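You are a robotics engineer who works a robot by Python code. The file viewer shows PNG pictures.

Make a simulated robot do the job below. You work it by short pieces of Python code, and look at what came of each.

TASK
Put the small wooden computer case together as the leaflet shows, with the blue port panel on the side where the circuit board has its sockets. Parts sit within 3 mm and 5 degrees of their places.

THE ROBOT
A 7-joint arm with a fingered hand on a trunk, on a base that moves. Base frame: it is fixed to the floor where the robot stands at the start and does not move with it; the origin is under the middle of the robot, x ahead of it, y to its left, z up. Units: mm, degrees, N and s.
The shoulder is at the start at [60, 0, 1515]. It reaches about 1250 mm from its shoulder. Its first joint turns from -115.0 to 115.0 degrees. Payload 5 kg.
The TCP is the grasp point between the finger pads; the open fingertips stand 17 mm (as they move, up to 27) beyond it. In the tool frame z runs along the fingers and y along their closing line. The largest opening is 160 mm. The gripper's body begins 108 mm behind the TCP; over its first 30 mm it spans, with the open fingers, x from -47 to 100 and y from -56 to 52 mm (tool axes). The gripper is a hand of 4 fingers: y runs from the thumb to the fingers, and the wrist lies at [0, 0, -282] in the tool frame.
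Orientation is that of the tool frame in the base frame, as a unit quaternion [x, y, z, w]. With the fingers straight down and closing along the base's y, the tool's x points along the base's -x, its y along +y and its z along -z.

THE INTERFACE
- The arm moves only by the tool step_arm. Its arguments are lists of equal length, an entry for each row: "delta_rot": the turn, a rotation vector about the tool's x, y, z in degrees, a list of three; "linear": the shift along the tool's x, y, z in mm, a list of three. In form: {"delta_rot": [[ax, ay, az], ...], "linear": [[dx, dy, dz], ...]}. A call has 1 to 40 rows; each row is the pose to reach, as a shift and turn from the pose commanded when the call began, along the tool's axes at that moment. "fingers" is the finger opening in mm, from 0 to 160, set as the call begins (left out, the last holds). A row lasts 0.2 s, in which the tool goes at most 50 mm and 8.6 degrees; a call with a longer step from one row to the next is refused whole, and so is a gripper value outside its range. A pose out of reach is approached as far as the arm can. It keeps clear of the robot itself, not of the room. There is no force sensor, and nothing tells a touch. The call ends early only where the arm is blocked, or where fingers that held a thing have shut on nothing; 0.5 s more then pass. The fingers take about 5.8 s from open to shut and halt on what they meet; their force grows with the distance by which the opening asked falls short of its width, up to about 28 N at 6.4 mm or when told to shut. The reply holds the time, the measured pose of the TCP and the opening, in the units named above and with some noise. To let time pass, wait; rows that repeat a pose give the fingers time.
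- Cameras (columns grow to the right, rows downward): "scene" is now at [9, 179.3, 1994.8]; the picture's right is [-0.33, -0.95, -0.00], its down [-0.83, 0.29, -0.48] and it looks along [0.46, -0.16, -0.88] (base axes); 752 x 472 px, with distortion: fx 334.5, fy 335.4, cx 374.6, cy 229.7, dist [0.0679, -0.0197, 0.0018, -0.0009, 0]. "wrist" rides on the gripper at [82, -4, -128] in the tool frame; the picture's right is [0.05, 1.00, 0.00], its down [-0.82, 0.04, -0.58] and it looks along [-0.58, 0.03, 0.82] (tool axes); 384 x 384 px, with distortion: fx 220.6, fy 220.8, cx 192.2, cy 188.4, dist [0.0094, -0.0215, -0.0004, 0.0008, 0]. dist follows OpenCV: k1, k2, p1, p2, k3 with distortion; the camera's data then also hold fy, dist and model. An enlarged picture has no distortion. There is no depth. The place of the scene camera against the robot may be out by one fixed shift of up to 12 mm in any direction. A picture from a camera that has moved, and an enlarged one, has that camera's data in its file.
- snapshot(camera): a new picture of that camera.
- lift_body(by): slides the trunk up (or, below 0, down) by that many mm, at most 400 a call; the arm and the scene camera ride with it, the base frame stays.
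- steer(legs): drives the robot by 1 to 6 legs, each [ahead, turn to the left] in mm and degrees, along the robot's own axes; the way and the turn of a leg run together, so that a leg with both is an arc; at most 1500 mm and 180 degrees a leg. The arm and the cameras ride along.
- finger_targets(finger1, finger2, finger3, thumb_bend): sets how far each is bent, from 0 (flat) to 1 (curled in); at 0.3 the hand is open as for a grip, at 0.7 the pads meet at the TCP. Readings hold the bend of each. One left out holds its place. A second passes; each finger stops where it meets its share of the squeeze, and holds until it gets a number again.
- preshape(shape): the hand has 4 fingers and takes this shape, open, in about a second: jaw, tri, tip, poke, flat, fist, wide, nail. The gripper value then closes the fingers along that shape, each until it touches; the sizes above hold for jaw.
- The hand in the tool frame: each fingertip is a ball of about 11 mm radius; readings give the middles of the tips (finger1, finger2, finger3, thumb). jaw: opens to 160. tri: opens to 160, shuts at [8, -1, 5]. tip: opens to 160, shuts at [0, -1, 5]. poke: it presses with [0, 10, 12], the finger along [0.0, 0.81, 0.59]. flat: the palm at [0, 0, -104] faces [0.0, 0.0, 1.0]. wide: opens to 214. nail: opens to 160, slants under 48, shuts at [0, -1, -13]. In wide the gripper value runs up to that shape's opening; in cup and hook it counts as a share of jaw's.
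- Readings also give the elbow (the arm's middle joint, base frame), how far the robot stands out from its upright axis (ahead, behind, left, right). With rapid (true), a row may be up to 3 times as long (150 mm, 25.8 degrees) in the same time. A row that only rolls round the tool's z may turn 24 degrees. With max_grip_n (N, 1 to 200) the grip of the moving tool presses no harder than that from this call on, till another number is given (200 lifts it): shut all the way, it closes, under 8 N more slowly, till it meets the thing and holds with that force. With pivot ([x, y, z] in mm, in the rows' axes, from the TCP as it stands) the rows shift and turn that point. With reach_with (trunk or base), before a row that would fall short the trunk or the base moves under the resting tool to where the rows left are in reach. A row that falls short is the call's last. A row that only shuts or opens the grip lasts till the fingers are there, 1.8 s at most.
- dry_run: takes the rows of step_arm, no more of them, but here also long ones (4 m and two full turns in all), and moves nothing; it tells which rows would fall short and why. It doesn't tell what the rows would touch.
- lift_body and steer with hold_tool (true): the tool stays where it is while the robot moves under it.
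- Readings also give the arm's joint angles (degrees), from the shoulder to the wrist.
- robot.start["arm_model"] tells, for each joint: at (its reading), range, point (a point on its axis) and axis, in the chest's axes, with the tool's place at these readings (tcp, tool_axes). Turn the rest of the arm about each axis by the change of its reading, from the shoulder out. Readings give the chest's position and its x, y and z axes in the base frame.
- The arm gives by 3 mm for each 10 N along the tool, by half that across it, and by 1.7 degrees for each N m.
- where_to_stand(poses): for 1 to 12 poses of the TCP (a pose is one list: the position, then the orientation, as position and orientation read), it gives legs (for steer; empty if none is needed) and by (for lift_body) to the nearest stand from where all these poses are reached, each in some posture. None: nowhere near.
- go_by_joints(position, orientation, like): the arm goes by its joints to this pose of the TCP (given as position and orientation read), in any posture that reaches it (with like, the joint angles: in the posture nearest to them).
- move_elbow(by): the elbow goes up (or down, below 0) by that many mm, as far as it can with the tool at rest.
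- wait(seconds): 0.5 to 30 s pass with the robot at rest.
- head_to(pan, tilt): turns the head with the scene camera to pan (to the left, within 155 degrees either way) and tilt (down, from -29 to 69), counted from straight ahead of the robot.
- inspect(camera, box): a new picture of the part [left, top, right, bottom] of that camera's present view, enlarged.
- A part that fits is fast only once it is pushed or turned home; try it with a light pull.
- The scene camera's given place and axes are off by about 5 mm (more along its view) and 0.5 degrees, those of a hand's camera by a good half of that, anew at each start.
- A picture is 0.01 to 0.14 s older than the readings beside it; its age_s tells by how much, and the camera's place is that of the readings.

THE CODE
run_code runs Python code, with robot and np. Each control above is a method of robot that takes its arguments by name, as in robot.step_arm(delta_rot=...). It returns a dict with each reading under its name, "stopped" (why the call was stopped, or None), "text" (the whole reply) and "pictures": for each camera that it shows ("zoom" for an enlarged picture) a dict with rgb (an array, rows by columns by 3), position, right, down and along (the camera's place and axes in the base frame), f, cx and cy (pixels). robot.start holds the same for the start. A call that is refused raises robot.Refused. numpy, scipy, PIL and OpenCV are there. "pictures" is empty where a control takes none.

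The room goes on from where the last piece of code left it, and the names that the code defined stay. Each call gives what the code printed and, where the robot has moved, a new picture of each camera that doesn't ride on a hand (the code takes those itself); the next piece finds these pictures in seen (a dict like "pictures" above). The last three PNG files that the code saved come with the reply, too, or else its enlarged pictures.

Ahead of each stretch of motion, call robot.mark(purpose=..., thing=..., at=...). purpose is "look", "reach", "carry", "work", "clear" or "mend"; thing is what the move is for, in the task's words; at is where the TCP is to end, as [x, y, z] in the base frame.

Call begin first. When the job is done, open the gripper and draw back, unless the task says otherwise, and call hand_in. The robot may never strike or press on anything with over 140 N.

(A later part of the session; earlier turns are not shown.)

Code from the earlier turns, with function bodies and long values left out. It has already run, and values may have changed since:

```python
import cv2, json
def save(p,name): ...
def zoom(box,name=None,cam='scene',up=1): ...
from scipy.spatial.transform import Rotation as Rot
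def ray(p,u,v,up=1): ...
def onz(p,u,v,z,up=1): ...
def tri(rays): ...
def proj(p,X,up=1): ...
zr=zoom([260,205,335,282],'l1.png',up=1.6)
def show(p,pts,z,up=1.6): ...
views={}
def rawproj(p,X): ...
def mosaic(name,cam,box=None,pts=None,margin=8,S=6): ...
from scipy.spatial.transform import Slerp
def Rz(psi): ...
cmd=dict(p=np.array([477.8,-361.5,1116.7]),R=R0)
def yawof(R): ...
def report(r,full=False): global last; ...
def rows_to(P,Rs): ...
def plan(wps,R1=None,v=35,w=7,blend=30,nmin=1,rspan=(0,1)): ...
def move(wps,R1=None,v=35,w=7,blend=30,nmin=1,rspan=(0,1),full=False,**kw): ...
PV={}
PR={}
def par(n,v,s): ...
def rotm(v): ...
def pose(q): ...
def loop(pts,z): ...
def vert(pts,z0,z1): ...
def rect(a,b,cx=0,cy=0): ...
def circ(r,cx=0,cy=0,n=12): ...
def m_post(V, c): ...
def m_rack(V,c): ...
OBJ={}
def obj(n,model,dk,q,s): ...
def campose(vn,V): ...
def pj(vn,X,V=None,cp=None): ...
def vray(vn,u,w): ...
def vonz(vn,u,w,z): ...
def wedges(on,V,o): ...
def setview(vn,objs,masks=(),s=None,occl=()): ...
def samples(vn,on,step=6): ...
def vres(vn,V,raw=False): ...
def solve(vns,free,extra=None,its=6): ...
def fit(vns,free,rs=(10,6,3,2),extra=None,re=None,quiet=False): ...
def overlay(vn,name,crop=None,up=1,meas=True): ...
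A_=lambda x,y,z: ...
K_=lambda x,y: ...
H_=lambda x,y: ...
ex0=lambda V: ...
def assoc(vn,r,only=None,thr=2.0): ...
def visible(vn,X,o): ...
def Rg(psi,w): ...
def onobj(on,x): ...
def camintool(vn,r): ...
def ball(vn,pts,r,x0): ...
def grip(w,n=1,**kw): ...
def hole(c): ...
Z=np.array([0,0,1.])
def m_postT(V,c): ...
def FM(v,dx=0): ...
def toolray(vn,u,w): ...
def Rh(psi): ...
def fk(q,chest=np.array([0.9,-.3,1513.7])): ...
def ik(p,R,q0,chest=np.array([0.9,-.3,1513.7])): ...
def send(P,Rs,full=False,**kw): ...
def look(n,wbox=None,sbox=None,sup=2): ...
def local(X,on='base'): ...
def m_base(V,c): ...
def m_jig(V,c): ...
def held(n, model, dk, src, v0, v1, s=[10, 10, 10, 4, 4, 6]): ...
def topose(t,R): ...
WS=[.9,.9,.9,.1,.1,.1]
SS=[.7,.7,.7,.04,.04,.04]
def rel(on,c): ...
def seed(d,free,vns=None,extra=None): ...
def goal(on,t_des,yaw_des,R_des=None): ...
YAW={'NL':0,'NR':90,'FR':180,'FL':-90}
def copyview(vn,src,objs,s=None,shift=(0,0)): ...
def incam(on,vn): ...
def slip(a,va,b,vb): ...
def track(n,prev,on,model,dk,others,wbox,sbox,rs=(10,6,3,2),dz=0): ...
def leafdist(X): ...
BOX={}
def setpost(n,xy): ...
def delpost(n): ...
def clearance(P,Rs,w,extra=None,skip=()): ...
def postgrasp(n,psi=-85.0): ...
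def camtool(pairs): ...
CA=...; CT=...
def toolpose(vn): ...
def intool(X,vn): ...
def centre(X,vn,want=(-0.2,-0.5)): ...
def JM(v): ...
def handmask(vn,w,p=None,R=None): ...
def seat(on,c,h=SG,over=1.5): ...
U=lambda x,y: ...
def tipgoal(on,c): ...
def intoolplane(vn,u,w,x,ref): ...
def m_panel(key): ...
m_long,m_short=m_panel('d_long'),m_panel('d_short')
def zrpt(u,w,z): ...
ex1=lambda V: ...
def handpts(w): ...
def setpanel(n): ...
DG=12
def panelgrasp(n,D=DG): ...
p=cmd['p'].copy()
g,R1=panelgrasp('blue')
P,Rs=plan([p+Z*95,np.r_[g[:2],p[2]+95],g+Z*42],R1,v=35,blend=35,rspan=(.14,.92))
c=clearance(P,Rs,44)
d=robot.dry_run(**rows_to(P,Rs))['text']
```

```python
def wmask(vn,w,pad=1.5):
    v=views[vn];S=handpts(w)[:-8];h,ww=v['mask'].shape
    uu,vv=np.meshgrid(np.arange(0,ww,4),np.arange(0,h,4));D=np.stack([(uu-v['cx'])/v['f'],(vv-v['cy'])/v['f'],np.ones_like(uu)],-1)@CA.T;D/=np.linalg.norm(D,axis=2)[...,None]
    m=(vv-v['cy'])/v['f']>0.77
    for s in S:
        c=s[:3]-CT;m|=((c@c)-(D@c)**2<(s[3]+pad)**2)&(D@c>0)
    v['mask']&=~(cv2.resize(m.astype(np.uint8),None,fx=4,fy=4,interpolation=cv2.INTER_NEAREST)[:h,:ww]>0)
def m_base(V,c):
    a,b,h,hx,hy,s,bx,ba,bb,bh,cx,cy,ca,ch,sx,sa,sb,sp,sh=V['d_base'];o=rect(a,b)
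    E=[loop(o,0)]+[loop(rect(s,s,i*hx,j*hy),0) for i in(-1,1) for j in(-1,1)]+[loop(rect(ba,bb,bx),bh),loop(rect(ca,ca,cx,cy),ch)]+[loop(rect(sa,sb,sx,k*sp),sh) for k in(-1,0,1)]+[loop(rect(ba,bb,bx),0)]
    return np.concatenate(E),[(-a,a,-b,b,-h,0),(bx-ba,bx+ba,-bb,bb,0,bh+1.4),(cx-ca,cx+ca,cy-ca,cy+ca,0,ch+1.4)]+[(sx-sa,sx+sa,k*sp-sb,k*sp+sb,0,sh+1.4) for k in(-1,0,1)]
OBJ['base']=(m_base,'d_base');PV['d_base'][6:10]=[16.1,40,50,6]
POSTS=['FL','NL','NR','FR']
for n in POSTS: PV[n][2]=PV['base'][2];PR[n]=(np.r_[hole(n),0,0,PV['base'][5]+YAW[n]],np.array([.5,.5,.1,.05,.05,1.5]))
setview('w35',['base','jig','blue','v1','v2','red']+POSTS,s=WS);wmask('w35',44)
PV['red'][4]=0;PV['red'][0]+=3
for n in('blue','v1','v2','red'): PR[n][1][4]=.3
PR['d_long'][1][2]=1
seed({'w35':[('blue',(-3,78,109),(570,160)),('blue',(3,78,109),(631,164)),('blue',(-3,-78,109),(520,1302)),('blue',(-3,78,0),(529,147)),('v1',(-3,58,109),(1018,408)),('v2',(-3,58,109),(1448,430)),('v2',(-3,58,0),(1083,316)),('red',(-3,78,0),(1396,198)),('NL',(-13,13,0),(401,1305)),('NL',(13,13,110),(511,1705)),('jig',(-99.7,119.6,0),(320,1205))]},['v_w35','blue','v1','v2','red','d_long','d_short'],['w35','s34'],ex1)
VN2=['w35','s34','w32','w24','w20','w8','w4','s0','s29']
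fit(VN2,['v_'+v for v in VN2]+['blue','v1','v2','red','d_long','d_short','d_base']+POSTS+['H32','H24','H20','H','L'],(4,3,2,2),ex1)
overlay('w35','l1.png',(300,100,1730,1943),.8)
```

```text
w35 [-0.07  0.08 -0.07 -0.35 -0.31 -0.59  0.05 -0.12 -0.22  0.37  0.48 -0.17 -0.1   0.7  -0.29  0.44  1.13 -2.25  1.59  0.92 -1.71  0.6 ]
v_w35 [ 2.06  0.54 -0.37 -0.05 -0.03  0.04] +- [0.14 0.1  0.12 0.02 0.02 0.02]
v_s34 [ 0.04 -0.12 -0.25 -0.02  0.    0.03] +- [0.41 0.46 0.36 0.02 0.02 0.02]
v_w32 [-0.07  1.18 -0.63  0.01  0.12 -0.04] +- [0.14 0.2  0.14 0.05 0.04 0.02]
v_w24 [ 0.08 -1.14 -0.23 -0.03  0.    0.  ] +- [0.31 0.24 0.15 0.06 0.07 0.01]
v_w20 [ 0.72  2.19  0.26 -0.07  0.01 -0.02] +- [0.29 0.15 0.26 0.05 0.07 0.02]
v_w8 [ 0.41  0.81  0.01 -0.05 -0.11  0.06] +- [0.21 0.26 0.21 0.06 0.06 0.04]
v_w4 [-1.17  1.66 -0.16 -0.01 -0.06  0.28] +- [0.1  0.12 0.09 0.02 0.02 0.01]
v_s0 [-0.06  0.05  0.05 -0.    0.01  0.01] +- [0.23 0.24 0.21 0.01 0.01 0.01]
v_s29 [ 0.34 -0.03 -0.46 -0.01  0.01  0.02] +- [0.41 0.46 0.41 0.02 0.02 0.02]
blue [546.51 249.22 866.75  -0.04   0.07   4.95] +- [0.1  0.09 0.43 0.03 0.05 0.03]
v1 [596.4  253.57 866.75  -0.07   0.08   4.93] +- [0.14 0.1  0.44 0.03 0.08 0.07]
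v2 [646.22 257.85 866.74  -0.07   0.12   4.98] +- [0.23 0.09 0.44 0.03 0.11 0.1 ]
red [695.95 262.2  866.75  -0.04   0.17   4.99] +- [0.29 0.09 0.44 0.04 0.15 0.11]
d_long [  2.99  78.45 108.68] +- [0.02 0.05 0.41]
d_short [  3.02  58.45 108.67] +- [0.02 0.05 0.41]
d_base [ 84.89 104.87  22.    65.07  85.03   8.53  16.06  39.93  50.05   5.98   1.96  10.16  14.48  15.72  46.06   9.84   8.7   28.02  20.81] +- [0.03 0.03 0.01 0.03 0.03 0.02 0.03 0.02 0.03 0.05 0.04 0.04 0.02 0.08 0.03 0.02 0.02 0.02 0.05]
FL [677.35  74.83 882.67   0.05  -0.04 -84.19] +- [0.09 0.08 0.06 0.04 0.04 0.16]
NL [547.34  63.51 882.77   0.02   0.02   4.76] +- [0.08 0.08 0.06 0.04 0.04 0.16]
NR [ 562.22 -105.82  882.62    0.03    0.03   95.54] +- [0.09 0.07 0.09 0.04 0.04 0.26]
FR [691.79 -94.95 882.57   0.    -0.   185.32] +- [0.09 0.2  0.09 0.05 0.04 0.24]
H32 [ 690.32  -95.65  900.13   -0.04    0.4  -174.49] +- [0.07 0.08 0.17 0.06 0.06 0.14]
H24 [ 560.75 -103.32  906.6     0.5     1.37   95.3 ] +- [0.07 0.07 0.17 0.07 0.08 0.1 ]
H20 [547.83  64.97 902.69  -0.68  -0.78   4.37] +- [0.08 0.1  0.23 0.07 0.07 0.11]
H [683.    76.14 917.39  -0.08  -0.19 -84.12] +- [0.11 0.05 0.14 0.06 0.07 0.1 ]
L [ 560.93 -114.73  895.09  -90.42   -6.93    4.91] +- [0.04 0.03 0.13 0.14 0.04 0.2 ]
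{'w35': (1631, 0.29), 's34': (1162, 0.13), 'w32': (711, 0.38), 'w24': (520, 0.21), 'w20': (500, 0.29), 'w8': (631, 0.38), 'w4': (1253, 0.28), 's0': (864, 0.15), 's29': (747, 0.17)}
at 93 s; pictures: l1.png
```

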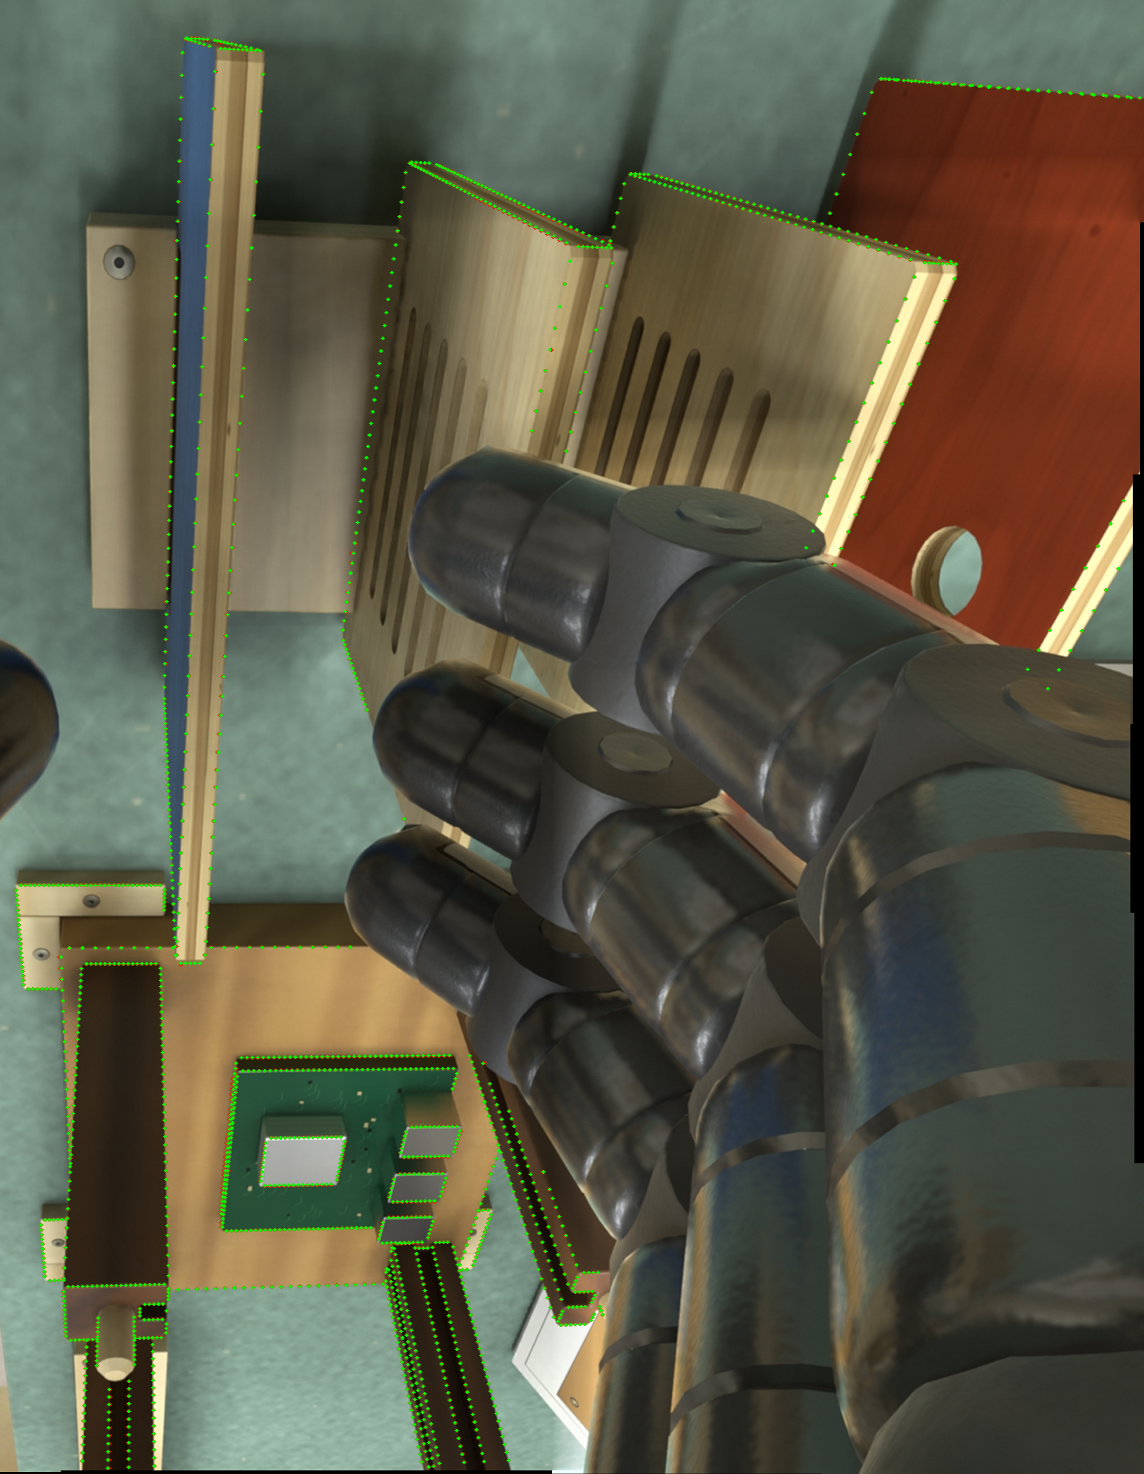

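```python
for n in('blue','v1','v2','red'): setpanel(n)
t,Rt=toolpose('w35');err=t-cmd['p'];print('hand error',err,np.degrees((Rot.from_matrix(Rt)*cmd['R'].inv()).as_rotvec()))
g,R1=panelgrasp('blue');ey=R1.apply([0,1,0])*[1,1,0]
for w,o in((16,0),(16,-1),(14,-.7),(6,0)):
    c0=dict(cmd);cmd.update(p=g+ey*o+Z*10,R=R1);print(w,o,clearance([g+ey*o],[R1],w));cmd.update(c0)
p=g-err*.7-ey*0.7
r=send([cmd['p']*(1-f)+(p+Z*42)*f-Z*(42-h) for f,h in zip((.4,.8,1,1,1,1,1,1),(39,33,26,19,13,7,2.5,0))],[R1]*8,fingers=15,full=True)
look('36',[130,10,320,290])
setview('w36',['base','jig','blue','v1','v2','NL'],s=WS);wmask('w36',15);PV['v_w36'][:]=PV['v_w35']
fit(['w36'],['v_w36'],(8,5,3,2));overlay('w36','l1.png',None,.8);print(intool(onobj('blue',[0,0,108.7-DG]),'w36'))
```

```text
hand error [ 1.2  -0.91 -0.85] [-0.26  0.28 -0.03]
16 0 {'blue': (4.5, 0), 'v1': (0.6, 0)}
16 -1 {'blue': (3.7, 0), 'v1': (1.5, 0)}
14 -0.7 {'blue': (3.0, 0), 'v1': (1.7, 0)}
6 0 {'blue': (-0.5, 0), 'v1': (3.3, 0)}
t 94.7 stop None cmd [544.76 249.83 969.02] pos [546.5 248.4 968. ] dRot [-0.25  0.32 -0.17] w 15.4
 tips [[30.0, 17.0, 6.5], [0.3, 17.9, 5.7], [-30.2, 18.2, 6.4], [-0.4, -18.6, 3.8]] bend [0.66, 0.67, 0.67, 0.66] 
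 J [-29.7, 62.5, -1.9, 114.5, -45.5, -0.1, 69.5] elbow [464.1, 229.1, 1710.3] chest [-0.4, -0.6, 1515.6]
v_w36 [0.91 0.11 1.66 0.02 0.16 0.04] +- [0.05 0.03 0.06 0.01 0.02 0.01]
{'w36': (677, 0.35)}
[-0.53  0.37  6.01]
at 95 s; pictures: scene, l1.png
```

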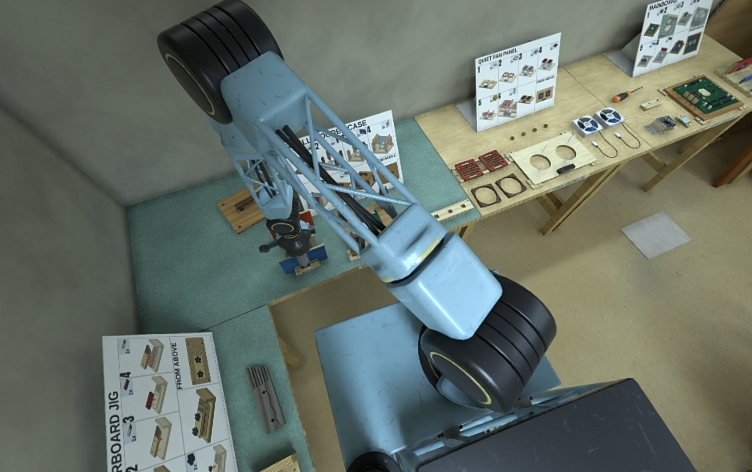

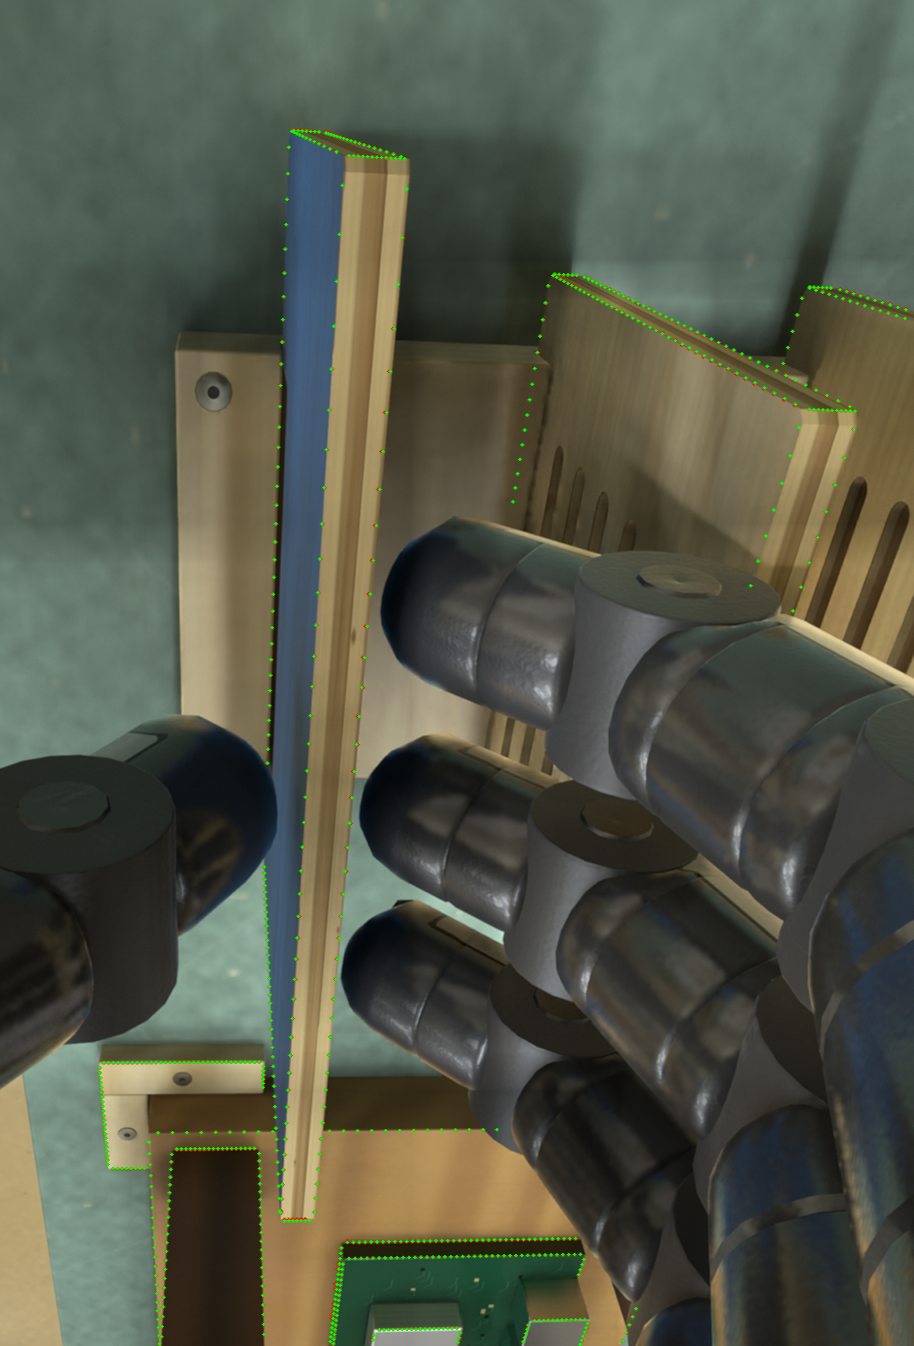

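```python
r=grip(0,max_grip_n=12)
p=cmd['p'].copy();R=cmd['R']
def side(a,b):
    A,B=PV[a][:3],PV[b][:3];c=(A+B)/2;c[2]=PV['base'][2];d=A-B
    return c,np.degrees(np.arctan2(d[1],d[0]))-90
cB,yB=side('FL','FR');print(cB,yB)
robot.mark(purpose='carry',thing='blue port panel',at=(cB+Z*102).tolist())
r=send([p+Z*h for h in(2,6,12)],[R]*3,full=True)
look('37',[130,10,320,290])
setview('w37',['base','jig','H37','v1','v2','NL'],s=WS);wmask('w37',6);PV['v_w37'][:]=PV['v_w36']
held('H37',m_long,'d_long','blue','w36','w37')
fit(['w37'],['v_w37','H37'],(8,5,3,2));slip('blue','w36','H37','w37');overlay('w37','l1.png',(150,100,800,1650),.9)
```

```text
t 96.3 stop None cmd [544.76 249.83 969.02] pos [546.7 248.2 968.3] dRot [-0.25  0.32 -0.17] w 1.8
 tips [[30.5, 10.4, 7.2], [-0.9, 11.0, 6.6], [-30.7, 10.3, 5.0], [0.1, -13.8, 3.4]] bend [0.7, 0.7, 0.7, 0.69] 
 J [-29.8, 62.5, -2.0, 114.5, -45.5, -0.2, 69.5] elbow [458.5, 228.4, 1708.4] chest [-0.4, -0.7, 1515.6]
[684.57 -10.06 882.54] 4.861622658551326
t 97.5 stop None cmd [544.76 249.83 981.02] pos [544.6 249.5 981.4] dRot [-0.17  0.24 -0.17] w 1.8
 tips [[30.4, 10.5, 6.9], [-0.9, 11.0, 6.6], [-30.7, 10.3, 5.0], [0.1, -13.8, 3.4]] bend [0.7, 0.7, 0.7, 0.69] 
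 J [-29.2, 61.1, -1.4, 115.3, -45.4, 0.6, 69.1] elbow [461.6, 224.4, 1716.2] chest [-0.4, -0.6, 1515.6]
v_w37 [ 2.18 -0.35  0.74  0.24  0.22 -0.25] +- [0.1  0.05 0.11 0.02 0.03 0.01]
H37 [547.38 248.5  879.04  -0.04   0.26   4.72] +- [0.08 0.05 0.11 0.03 0.05 0.04]
{'w37': (578, 0.59)}
slip in hand [-0.48 -0.06 -0.2 ] [-0.06  0.15  0.09]
at 97 s; pictures: scene, l1.png
```

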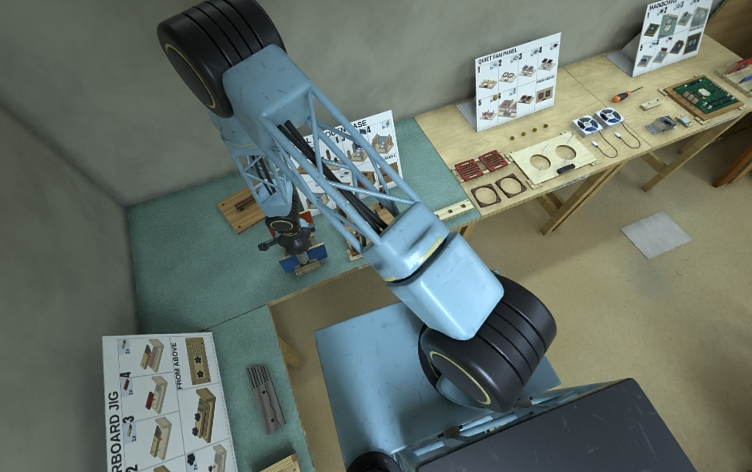

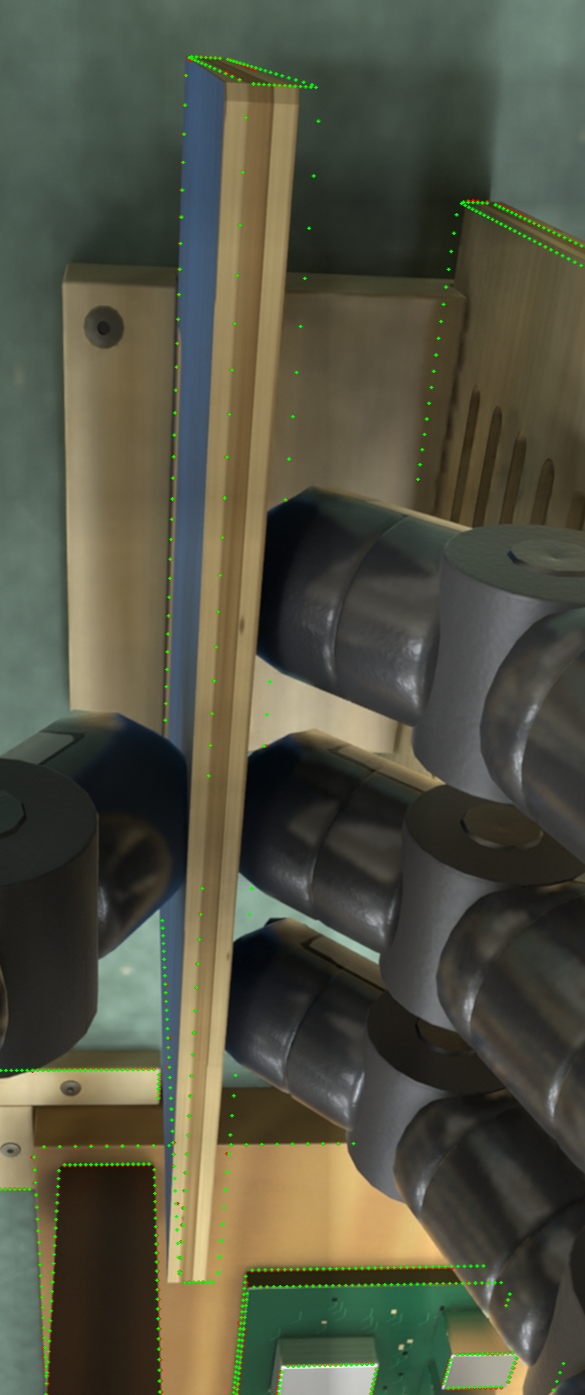

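```python
import itertools
def gradimg(vn):
    v=views[vn]
    if 'gx' not in v:
        g=cv2.GaussianBlur(v['rgb'].astype(np.float32),(0,0),1.6 if v['cam']=='wrist' else .9)
        v['gx']=cv2.Sobel(g,cv2.CV_32F,1,0)/8;v['gy']=cv2.Sobel(g,cv2.CV_32F,0,1)/8
    return v['gx'],v['gy']
def scorer(vn,ons):
    gx,gy=gradimg(vn);sm={on:samples(vn,on) for on in ons}
    def f(V):
        cp=campose(vn,V);tot=0
        for on,(I,T,u0,n) in sm.items():
            if len(I)==0: continue
            E=wedges(on,V,cp[0])[0];u=pj(vn,E[I,0]*(1-T[:,None])+E[I,1]*T[:,None],cp=cp)[0].astype(np.float32)[None]
            a=cv2.remap(gx,u[...,0],u[...,1],cv2.INTER_LINEAR)[0];b=cv2.remap(gy,u[...,0],u[...,1],cv2.INTER_LINEAR)[0]
            tot+=np.sqrt(np.linalg.norm(a*n[:,:1]+b*n[:,1:],axis=1)).sum()
        return tot
    return f
def coarse(vns,on,H=109,top=4,bot=7,axes=(0,1)):
    fs=[scorer(vn,[on]) for vn in vns]
    def trial(t,R):
        V=dict(PV);V[on]=topose(t,R);V[on][5]=PV[on][5]+(V[on][5]-PV[on][5]+180)%360-180;return sum(f(V) for f in fs),V[on]
    for ax in axes:
        t,R=pose(PV[on]);e=np.eye(3)[ax];k=np.cross(Z,e);c=[]
        for a in np.arange(-top,top+.01,.25):
            for b in np.arange(-bot,bot+.01,.35):
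                c.append(trial(t+R@e*b,R@rotm(k*np.degrees((a-b)/H)))+(a,b))
        best=max(c,key=lambda x:x[0]);PV[on]=best[1];print('coarse',ax,'top',round(best[2],2),'bottom',round(best[3],2))
def coarseview(vn,ons,rng=3):
    f=scorer(vn,ons);k='v_'+vn;c=[]
    for d in itertools.product(np.arange(-rng,rng+.01,.5),np.arange(-rng,rng+.01,.5),(-2,-1,0,1,2)):
        V=dict(PV);V[k]=np.r_[d,0,0,0];c.append((f(V),V[k]))
    PV[k]=max(c,key=lambda x:x[0])[1]
held('H37',m_long,'d_long','blue','w36','w37');coarse(['w37'],'H37',axes=(0,))
fit(['w37'],['v_w37','H37'],(5,3,2));slip('blue','w36','H37','w37');overlay('w37','l1.png',(150,100,800,1650),.8)
print(intool(onobj('H37',[0,0,108.7-DG]),'w37'))
```

```text
coarse 0 top -2.0 bottom 5.6
v_w37 [ 2.18 -0.35  0.74  0.24  0.22 -0.25] +- [0.1  0.05 0.11 0.02 0.03 0.01]
H37 [553.66 248.62 878.99   0.11  -4.     4.65] +- [0.07 0.13 0.15 0.07 0.04 0.02]
{'w37': (617, 0.51)}
slip in hand [ 5.79  0.05 -0.24] [ 0.09 -4.11  0.02]
[-0.54 -0.8   6.42]
at 97 s; pictures: l1.png
```

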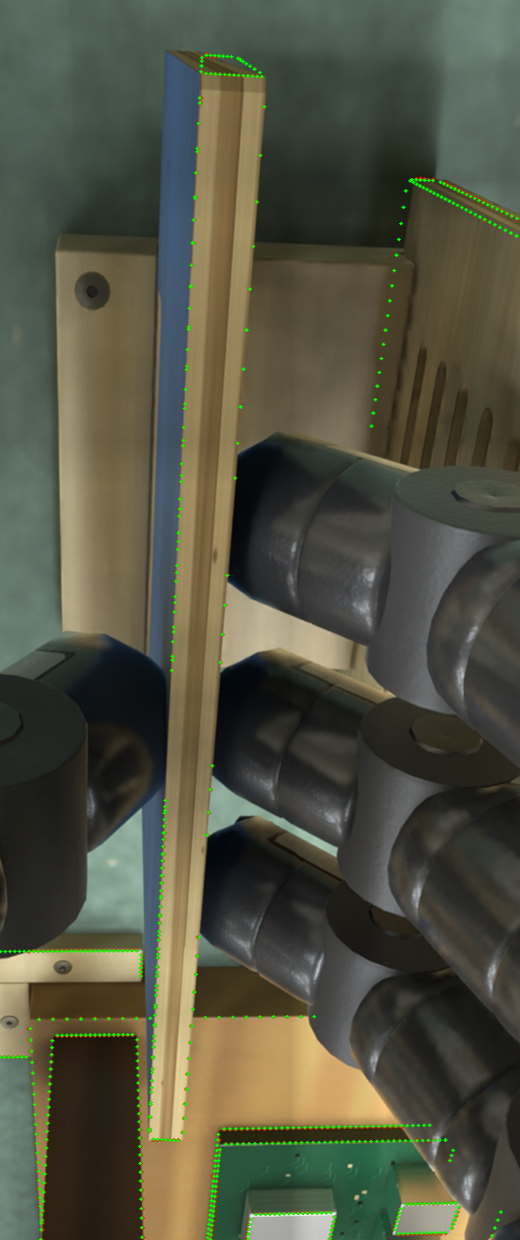

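```python
held('H37',m_long,'d_long','blue','w36','w37');coarse(['w37'],'H37',bot=3,axes=(0,))
fit(['w37'],['v_w37','H37'],(4,3,2));slip('blue','w36','H37','w37')
BOX.pop('blue')
def panelpts(L): return np.array([[x,-(z-5)*-0.066,z,3] for x in np.linspace(-L+3,L-3,21) for z in (-3,30,65,99.5)])
tgt,R=goal('H37',cB,yB);print(tgt,yawof(R));p=cmd['p'].copy()
P,Rs=plan([np.r_[p[:2],tgt[2]+152],tgt+Z*152,tgt+Z*133],R,v=26,blend=30,rspan=(.3,.9))
c=clearance(P,Rs,6,panelpts(78.5));print(len(P),c);d=robot.dry_run(**rows_to(P,Rs))['text'];print(d)
assert 'every row is in reach' in d and min(v[0] for v in c.values())>4 and abs(PV['H37'][4])<2.5
r=send(P,Rs,full=True)
look('38',[90,0,280,270],[320,172,441,250])
```

```text
coarse 0 top -2.0 bottom -0.55
v_w37 [ 2.18 -0.35  0.74  0.24  0.22 -0.25] +- [0.1  0.05 0.11 0.02 0.03 0.01]
H37 [547.18 248.49 879.04   0.04  -0.61   4.65] +- [0.08 0.05 0.11 0.03 0.04 0.02]
{'w37': (633, 0.54)}
slip in hand [-0.68 -0.08 -0.2 ] [ 0.02 -0.72  0.02]
[683.22  -8.66 984.53] [-84.84  -3.19   0.3 ]
20 {'table': (20.4, 0), 'FL': (23.1, 19), 'FLd': (8.3, 19), 'FR': (23.0, 19), 'FRd': (9.9, 19), 'v1': (13.2, 0)}
every row is in reach
fingertips at the last pose, as now bent (base frame): [[691.0, 22.0, 1112.0], [695.0, -8.0, 1113.0], [697.0, -38.0, 1113.0], [670.0, -10.0, 1113.0]]
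t 102.5 stop None cmd [ 683.22   -8.66 1117.53] pos [ 684.2   -8.2 1119.7] dRot [-0.07  0.04 -0.29] w 1.7
 tips [[30.4, 10.5, 6.9], [-0.9, 11.0, 6.6], [-30.7, 10.3, 5.0], [0.1, -13.8, 3.4]] bend [0.7, 0.7, 0.7, 0.69] 
 J [20.2, 51.5, 24.3, 110.5, -48.2, 25.0, 34.9] elbow [453.1, -126.0, 1794.8] chest [-0.4, -1.0, 1515.5]
at 103 s; pictures: scene, l1.png, l2.png
```

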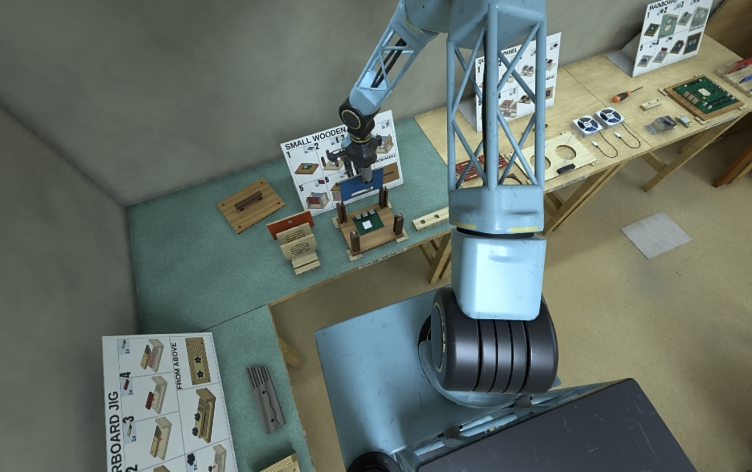

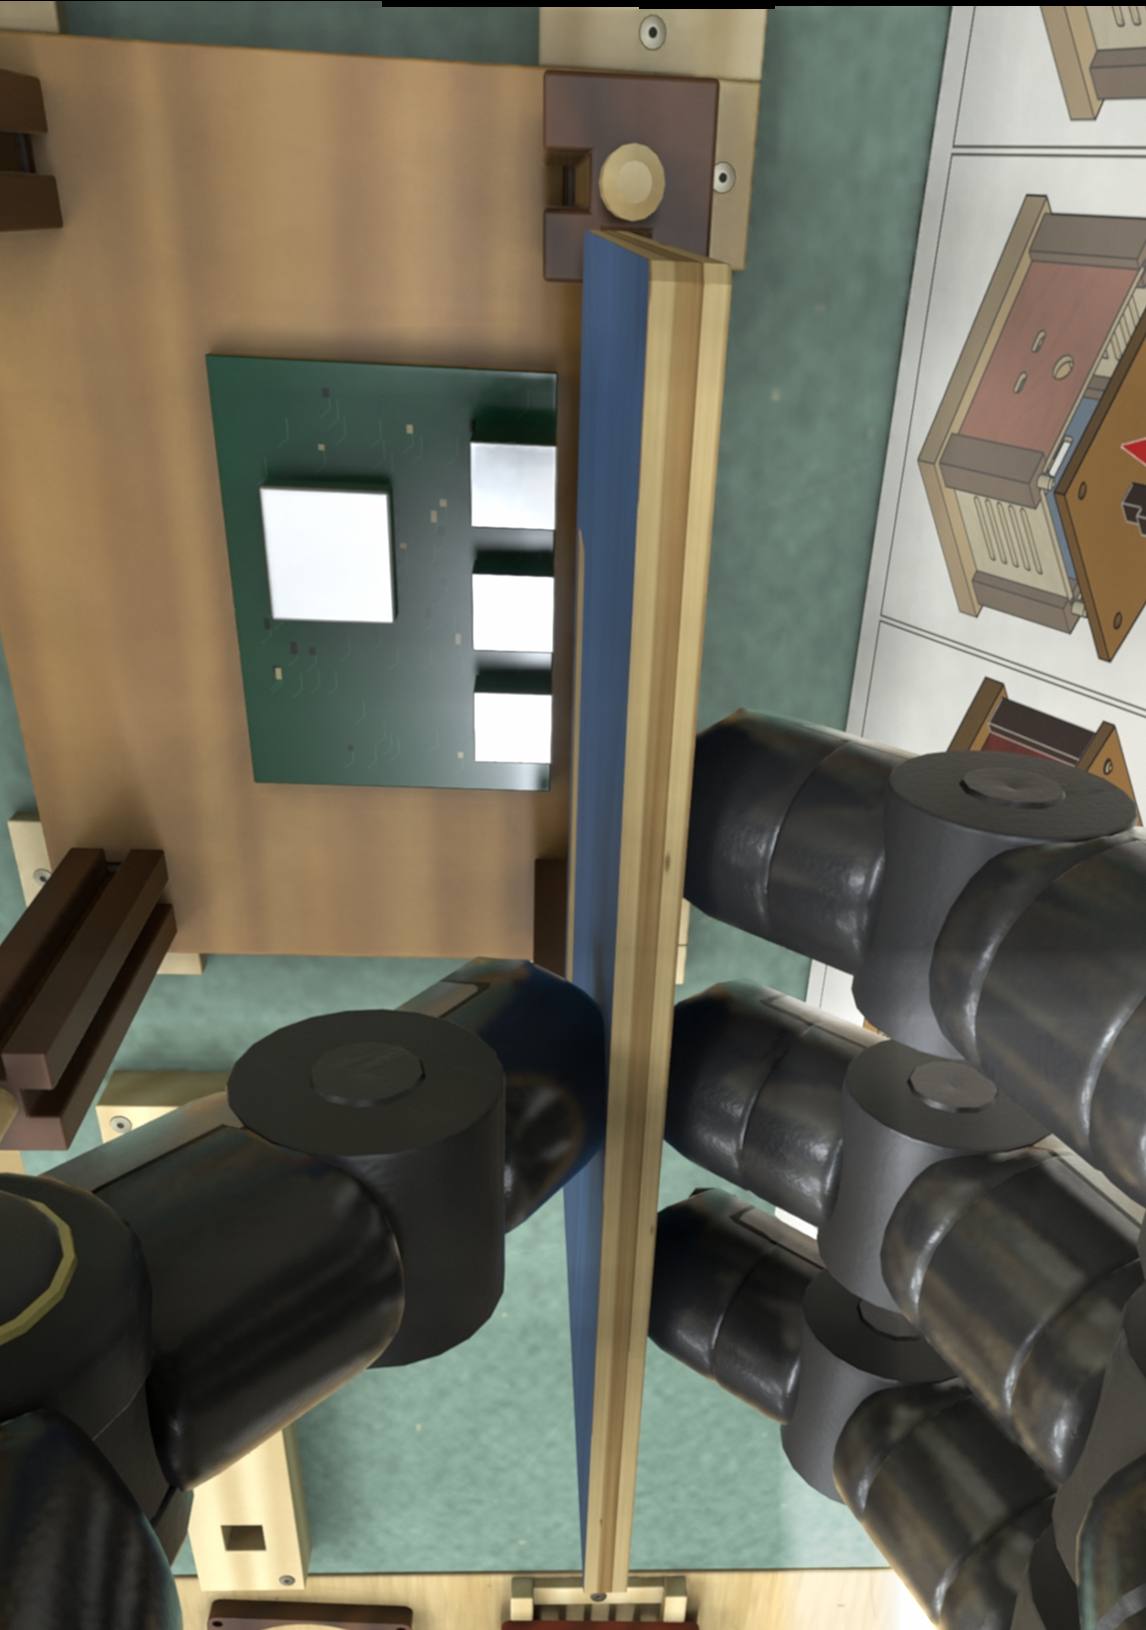

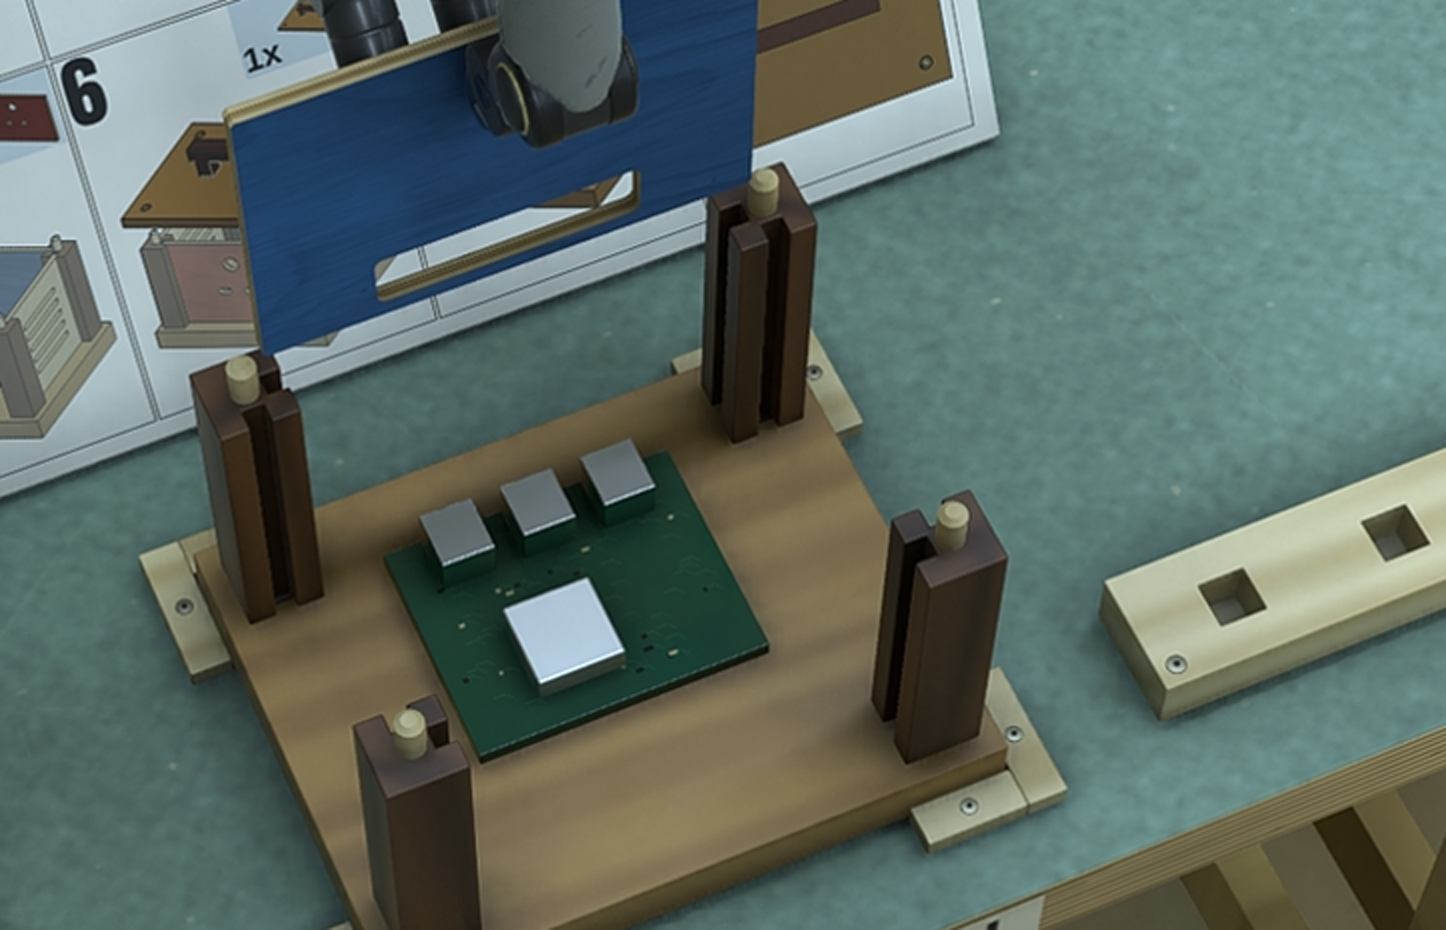

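```python
def relp(on,a,b):
    L=PV[OBJ[on][1]][1];A,B=onobj(a,[0,0,110]),onobj(b,[0,0,110]);c=(A+B)/2;ey=(A-B)*[1,1,0];gap=np.linalg.norm(ey);ey/=gap;M=np.c_[np.cross(ey,Z),ey,Z];c[2]=PV['base'][2]
    s=np.sign(pose(PV[on])[1][:,1]@ey)
    print(on,'corner',a,(onobj(on,[0,s*L,0])-c)@M-[0,L,0],'corner',b,(onobj(on,[0,-s*L,0])-c)@M+[0,L,0],'top mid',(onobj(on,[0,0,109])-c)@M,'post gap',round(gap,2))
def measure(n,prev,on,model,dk,others,w=6,cv=True,co=True,freeposts=(),bot=3,rs=(5,3,2,2)):
    hn='H'+n;wn,sn='w'+n,'s'+n
    setview(wn,others+[hn],s=[1.2,1.2,1.2,.15,.15,.15]);wmask(wn,w);held(hn,model,dk,on,'w'+prev,wn)
    if cv: coarseview(wn,others)
    views[wn]['objs']=others;views[wn]['occl']=[hn];held(hn,model,dk,on,'w'+prev,wn)
    fit([wn],['v_'+wn],(6,4,2),quiet=True);views[wn]['objs']=others+[hn];views[wn]['occl']=[]
    held(hn,model,dk,on,'w'+prev,wn);vs=[wn]
    if sn in views: setview(sn,others+[hn],s=SS);handmask(sn,w);vs.append(sn)
    if co: coarse([wn],hn,top=2,bot=bot,axes=(0,))
    fit(vs,[hn]+['v_'+v for v in vs]+list(freeposts),rs);slip(on,'w'+prev,hn,wn)
for n in POSTS: PR[n]=(PV[n].copy(),np.array([.2,.2,.1,.05,.05,.5]))
measure('38','37','H37',m_long,'d_long',['base','jig']+POSTS,freeposts=POSTS);relp('H38','FL','FR')
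overlay('w38','l1.png',(400,0,850,1630),.9);overlay('s38','l2.png',(60,0,520,330),2.6)
```

```text
{'w38': (1077, 0.6)}
coarse 0 top 0.25 bottom -2.3
H38 [ 680.68   -9.36 1016.89   -0.06    1.18    4.95] +- [0.08 0.06 0.11 0.03 0.04 0.02]
v_w38 [ 1.67 -0.63  0.19  0.08  0.17  0.01] +- [0.17 0.14 0.1  0.02 0.03 0.01]
v_s38 [-0.63 -0.29  0.14  0.01 -0.02  0.01] +- [0.44 0.44 0.39 0.02 0.02 0.02]
FL [677.44  74.86 882.68   0.03  -0.02 -84.35] +- [0.08 0.08 0.09 0.04 0.04 0.13]
NL [547.18  63.66 882.76   0.04   0.     4.84] +- [0.05 0.06 0.09 0.04 0.04 0.2 ]
NR [ 561.97 -106.04  882.84    0.06   -0.04   94.86] +- [0.05 0.06 0.08 0.03 0.03 0.15]
FR [691.65 -94.59 882.6   -0.     0.02 185.17] +- [0.08 0.08 0.09 0.04 0.04 0.29]
{'w38': (1272, 0.33), 's38': (901, 0.19)}
slip in hand [-2.48 -0.2   0.11] [-0.11  1.46 -0.  ]
H38 corner FL [ -3.99   0.85 134.42] corner FR [ -3.62   0.85 134.3 ] top mid [ -1.56   0.77 243.33] post gap 169.98
at 103 s; pictures: l1.png, l2.png
```

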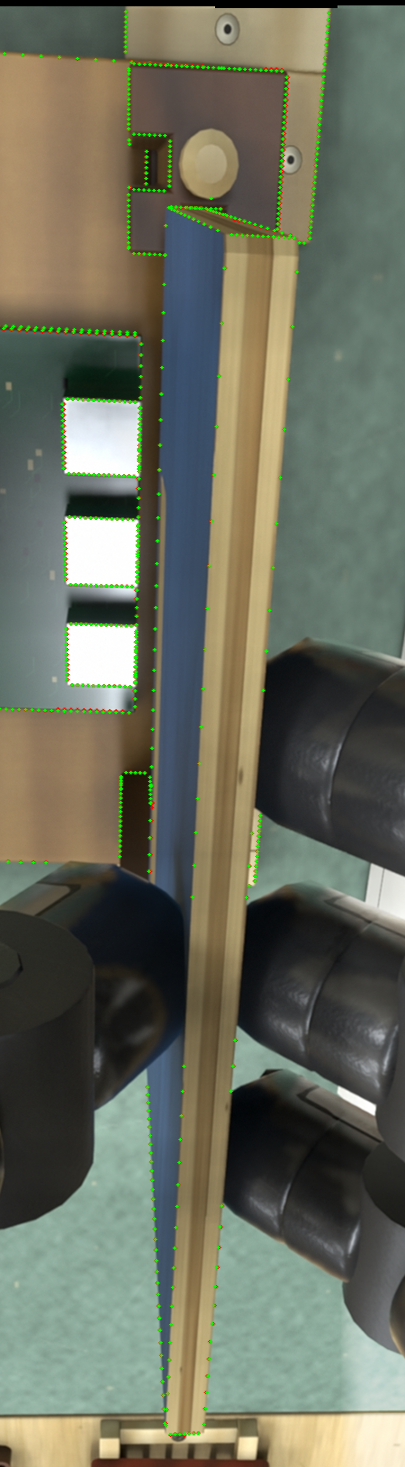

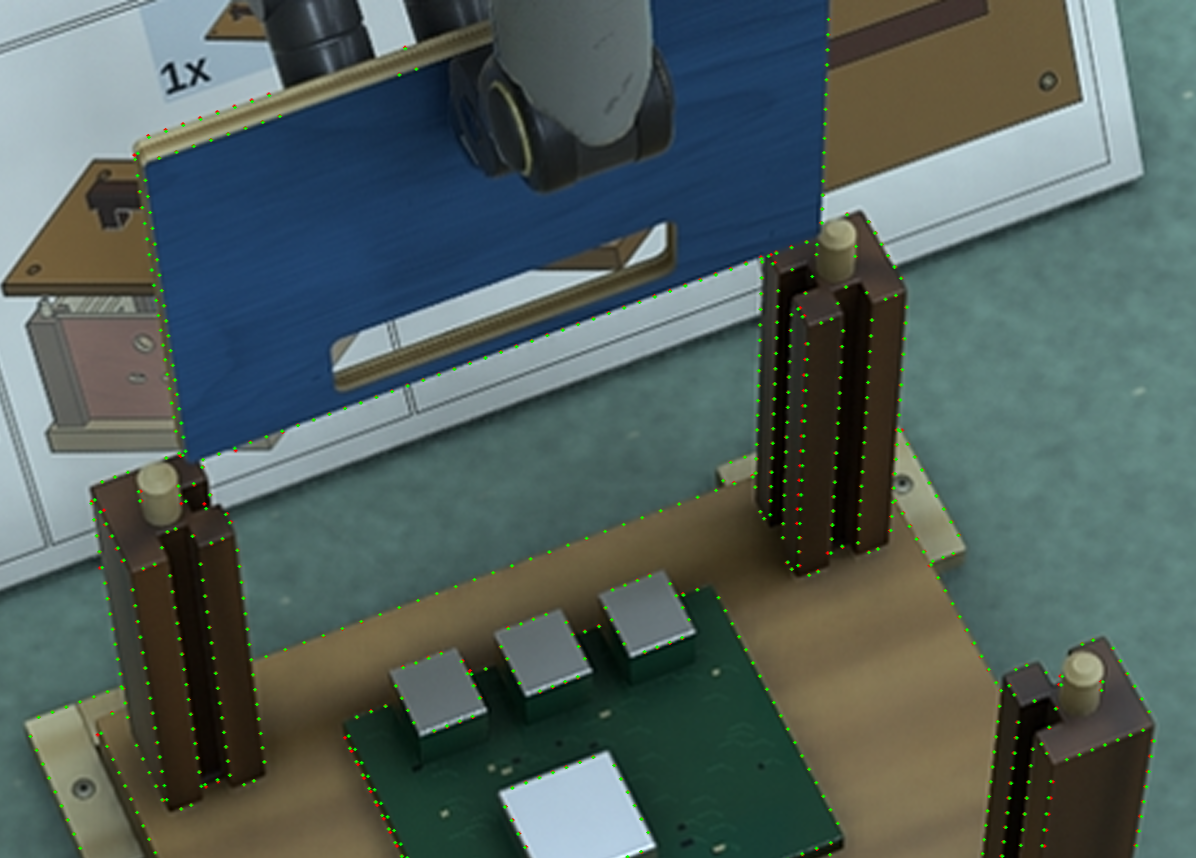

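```python
def approach(p,R,hs,fr):
    p0=cmd['p'].copy();sl=Slerp([0,1],Rot.concatenate([cmd['R'],R]));fr=list(fr)+[1]*(len(hs)-len(fr))
    return send([np.r_[(p0+(p-p0)*f)[:2],p[2]+h] for f,h in zip(fr,hs)],[sl(f) for f in fr])
cB,yB=side('FL','FR');p,R=goal('H38',cB,yB)
r=approach(p,R,(132,127,121,116,113),(.5,.9))
look('39',[130,0,255,270],[320,172,441,250])
measure('39','38','H38',m_long,'d_long',['base','jig']+POSTS);relp('H39','FL','FR')
overlay('w39','l1.png',(200,0,600,500),2);overlay('s39','l2.png',(60,0,520,330),2.2)
```

```text
t 103.9 stop None cmd [ 685.02   -9.26 1096.21] pos [ 687.   -10.1 1097.9] dRot [ 0.    0.17 -0.13] w 1.7
{'w39': (609, 0.36)}
coarse 0 top 0.0 bottom 0.15
H39 [684.63 -10.42 996.06   0.1    0.14   4.98] +- [0.05 0.04 0.1  0.02 0.03 0.02]
v_w39 [ 1.54 -0.52  0.61  0.05  0.09 -0.04] +- [0.09 0.09 0.11 0.02 0.02 0.02]
v_s39 [-0.7  -0.1   0.63  0.   -0.01  0.  ] +- [0.4  0.41 0.35 0.02 0.02 0.02]
{'w39': (774, 0.35), 's39': (899, 0.18)}
slip in hand [-0.07 -0.04 -0.1 ] [-0.03  0.03 -0.01]
H39 corner FL [ -0.17  -0.54 113.68] corner FR [  0.26  -0.54 113.37] top mid [  0.29  -0.75 222.52] post gap 169.98
at 104 s; pictures: scene, l1.png, l2.png
```

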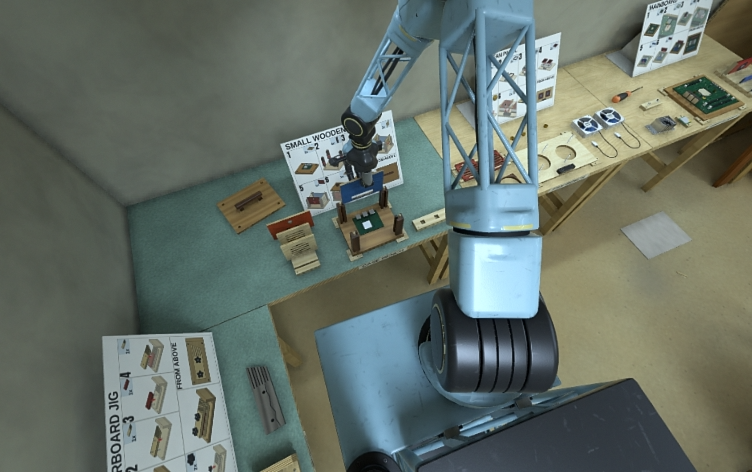

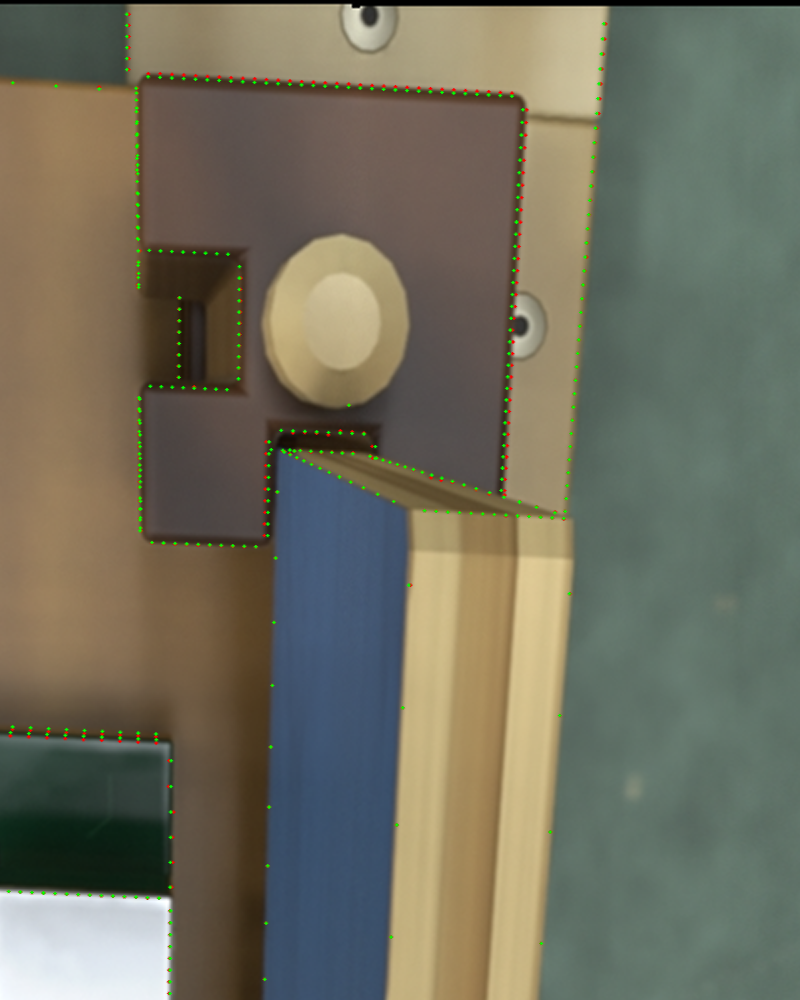

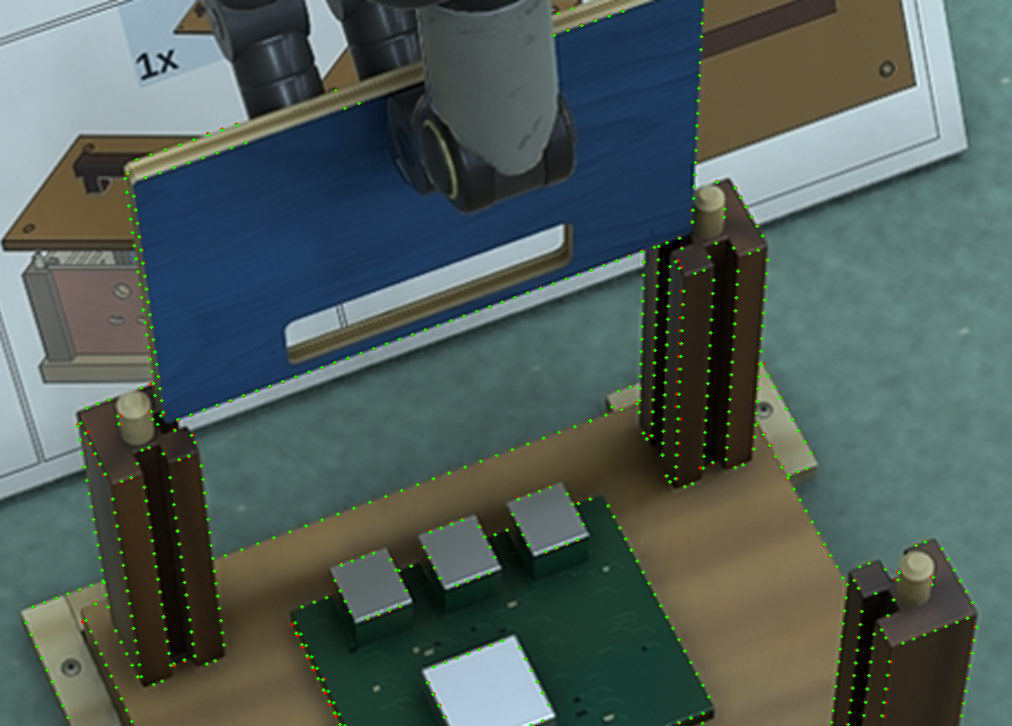

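```python
p,R=goal('H39',cB,yB)
robot.mark(purpose='work',thing='blue port panel',at=p.tolist())
r=approach(p,R,(112.5,111,109,106.5,103),(1,))
look('40',[130,0,255,270],[320,172,441,250])
measure('40','39','H39',m_long,'d_long',['base','jig']+POSTS);relp('H40','FL','FR')
overlay('w40','l1.png',(200,0,600,500),1.5);overlay('s40','l2.png',(60,0,520,330),2)
```

```text
t 105.3 stop None cmd [ 684.7    -8.53 1085.68] pos [ 684.3   -8.3 1085.3] dRot [-0.02 -0.03 -0.43] w 1.7
{'w40': (631, 0.54)}
coarse 0 top 0.0 bottom 0.15
H40 [684.8   -9.41 983.84  -0.05  -0.33   4.5 ] +- [0.08 0.03 0.09 0.02 0.04 0.02]
v_w40 [ 1.8  -1.48  2.78  0.15  0.14  0.02] +- [0.08 0.07 0.09 0.02 0.02 0.01]
v_s40 [-0.42 -0.06  0.35  0.01 -0.01  0.02] +- [0.4  0.41 0.35 0.02 0.02 0.02]
{'w40': (809, 0.47), 's40': (909, 0.18)}
slip in hand [ 0.09 -0.11 -0.06] [-0.06 -0.05 -0.01]
H40 corner FL [  0.73   0.46 101.2 ] corner FR [ -0.14   0.46 101.4 ] top mid [ -0.32   0.6  210.3 ] post gap 169.98
at 105 s; pictures: scene, l1.png, l2.png
```

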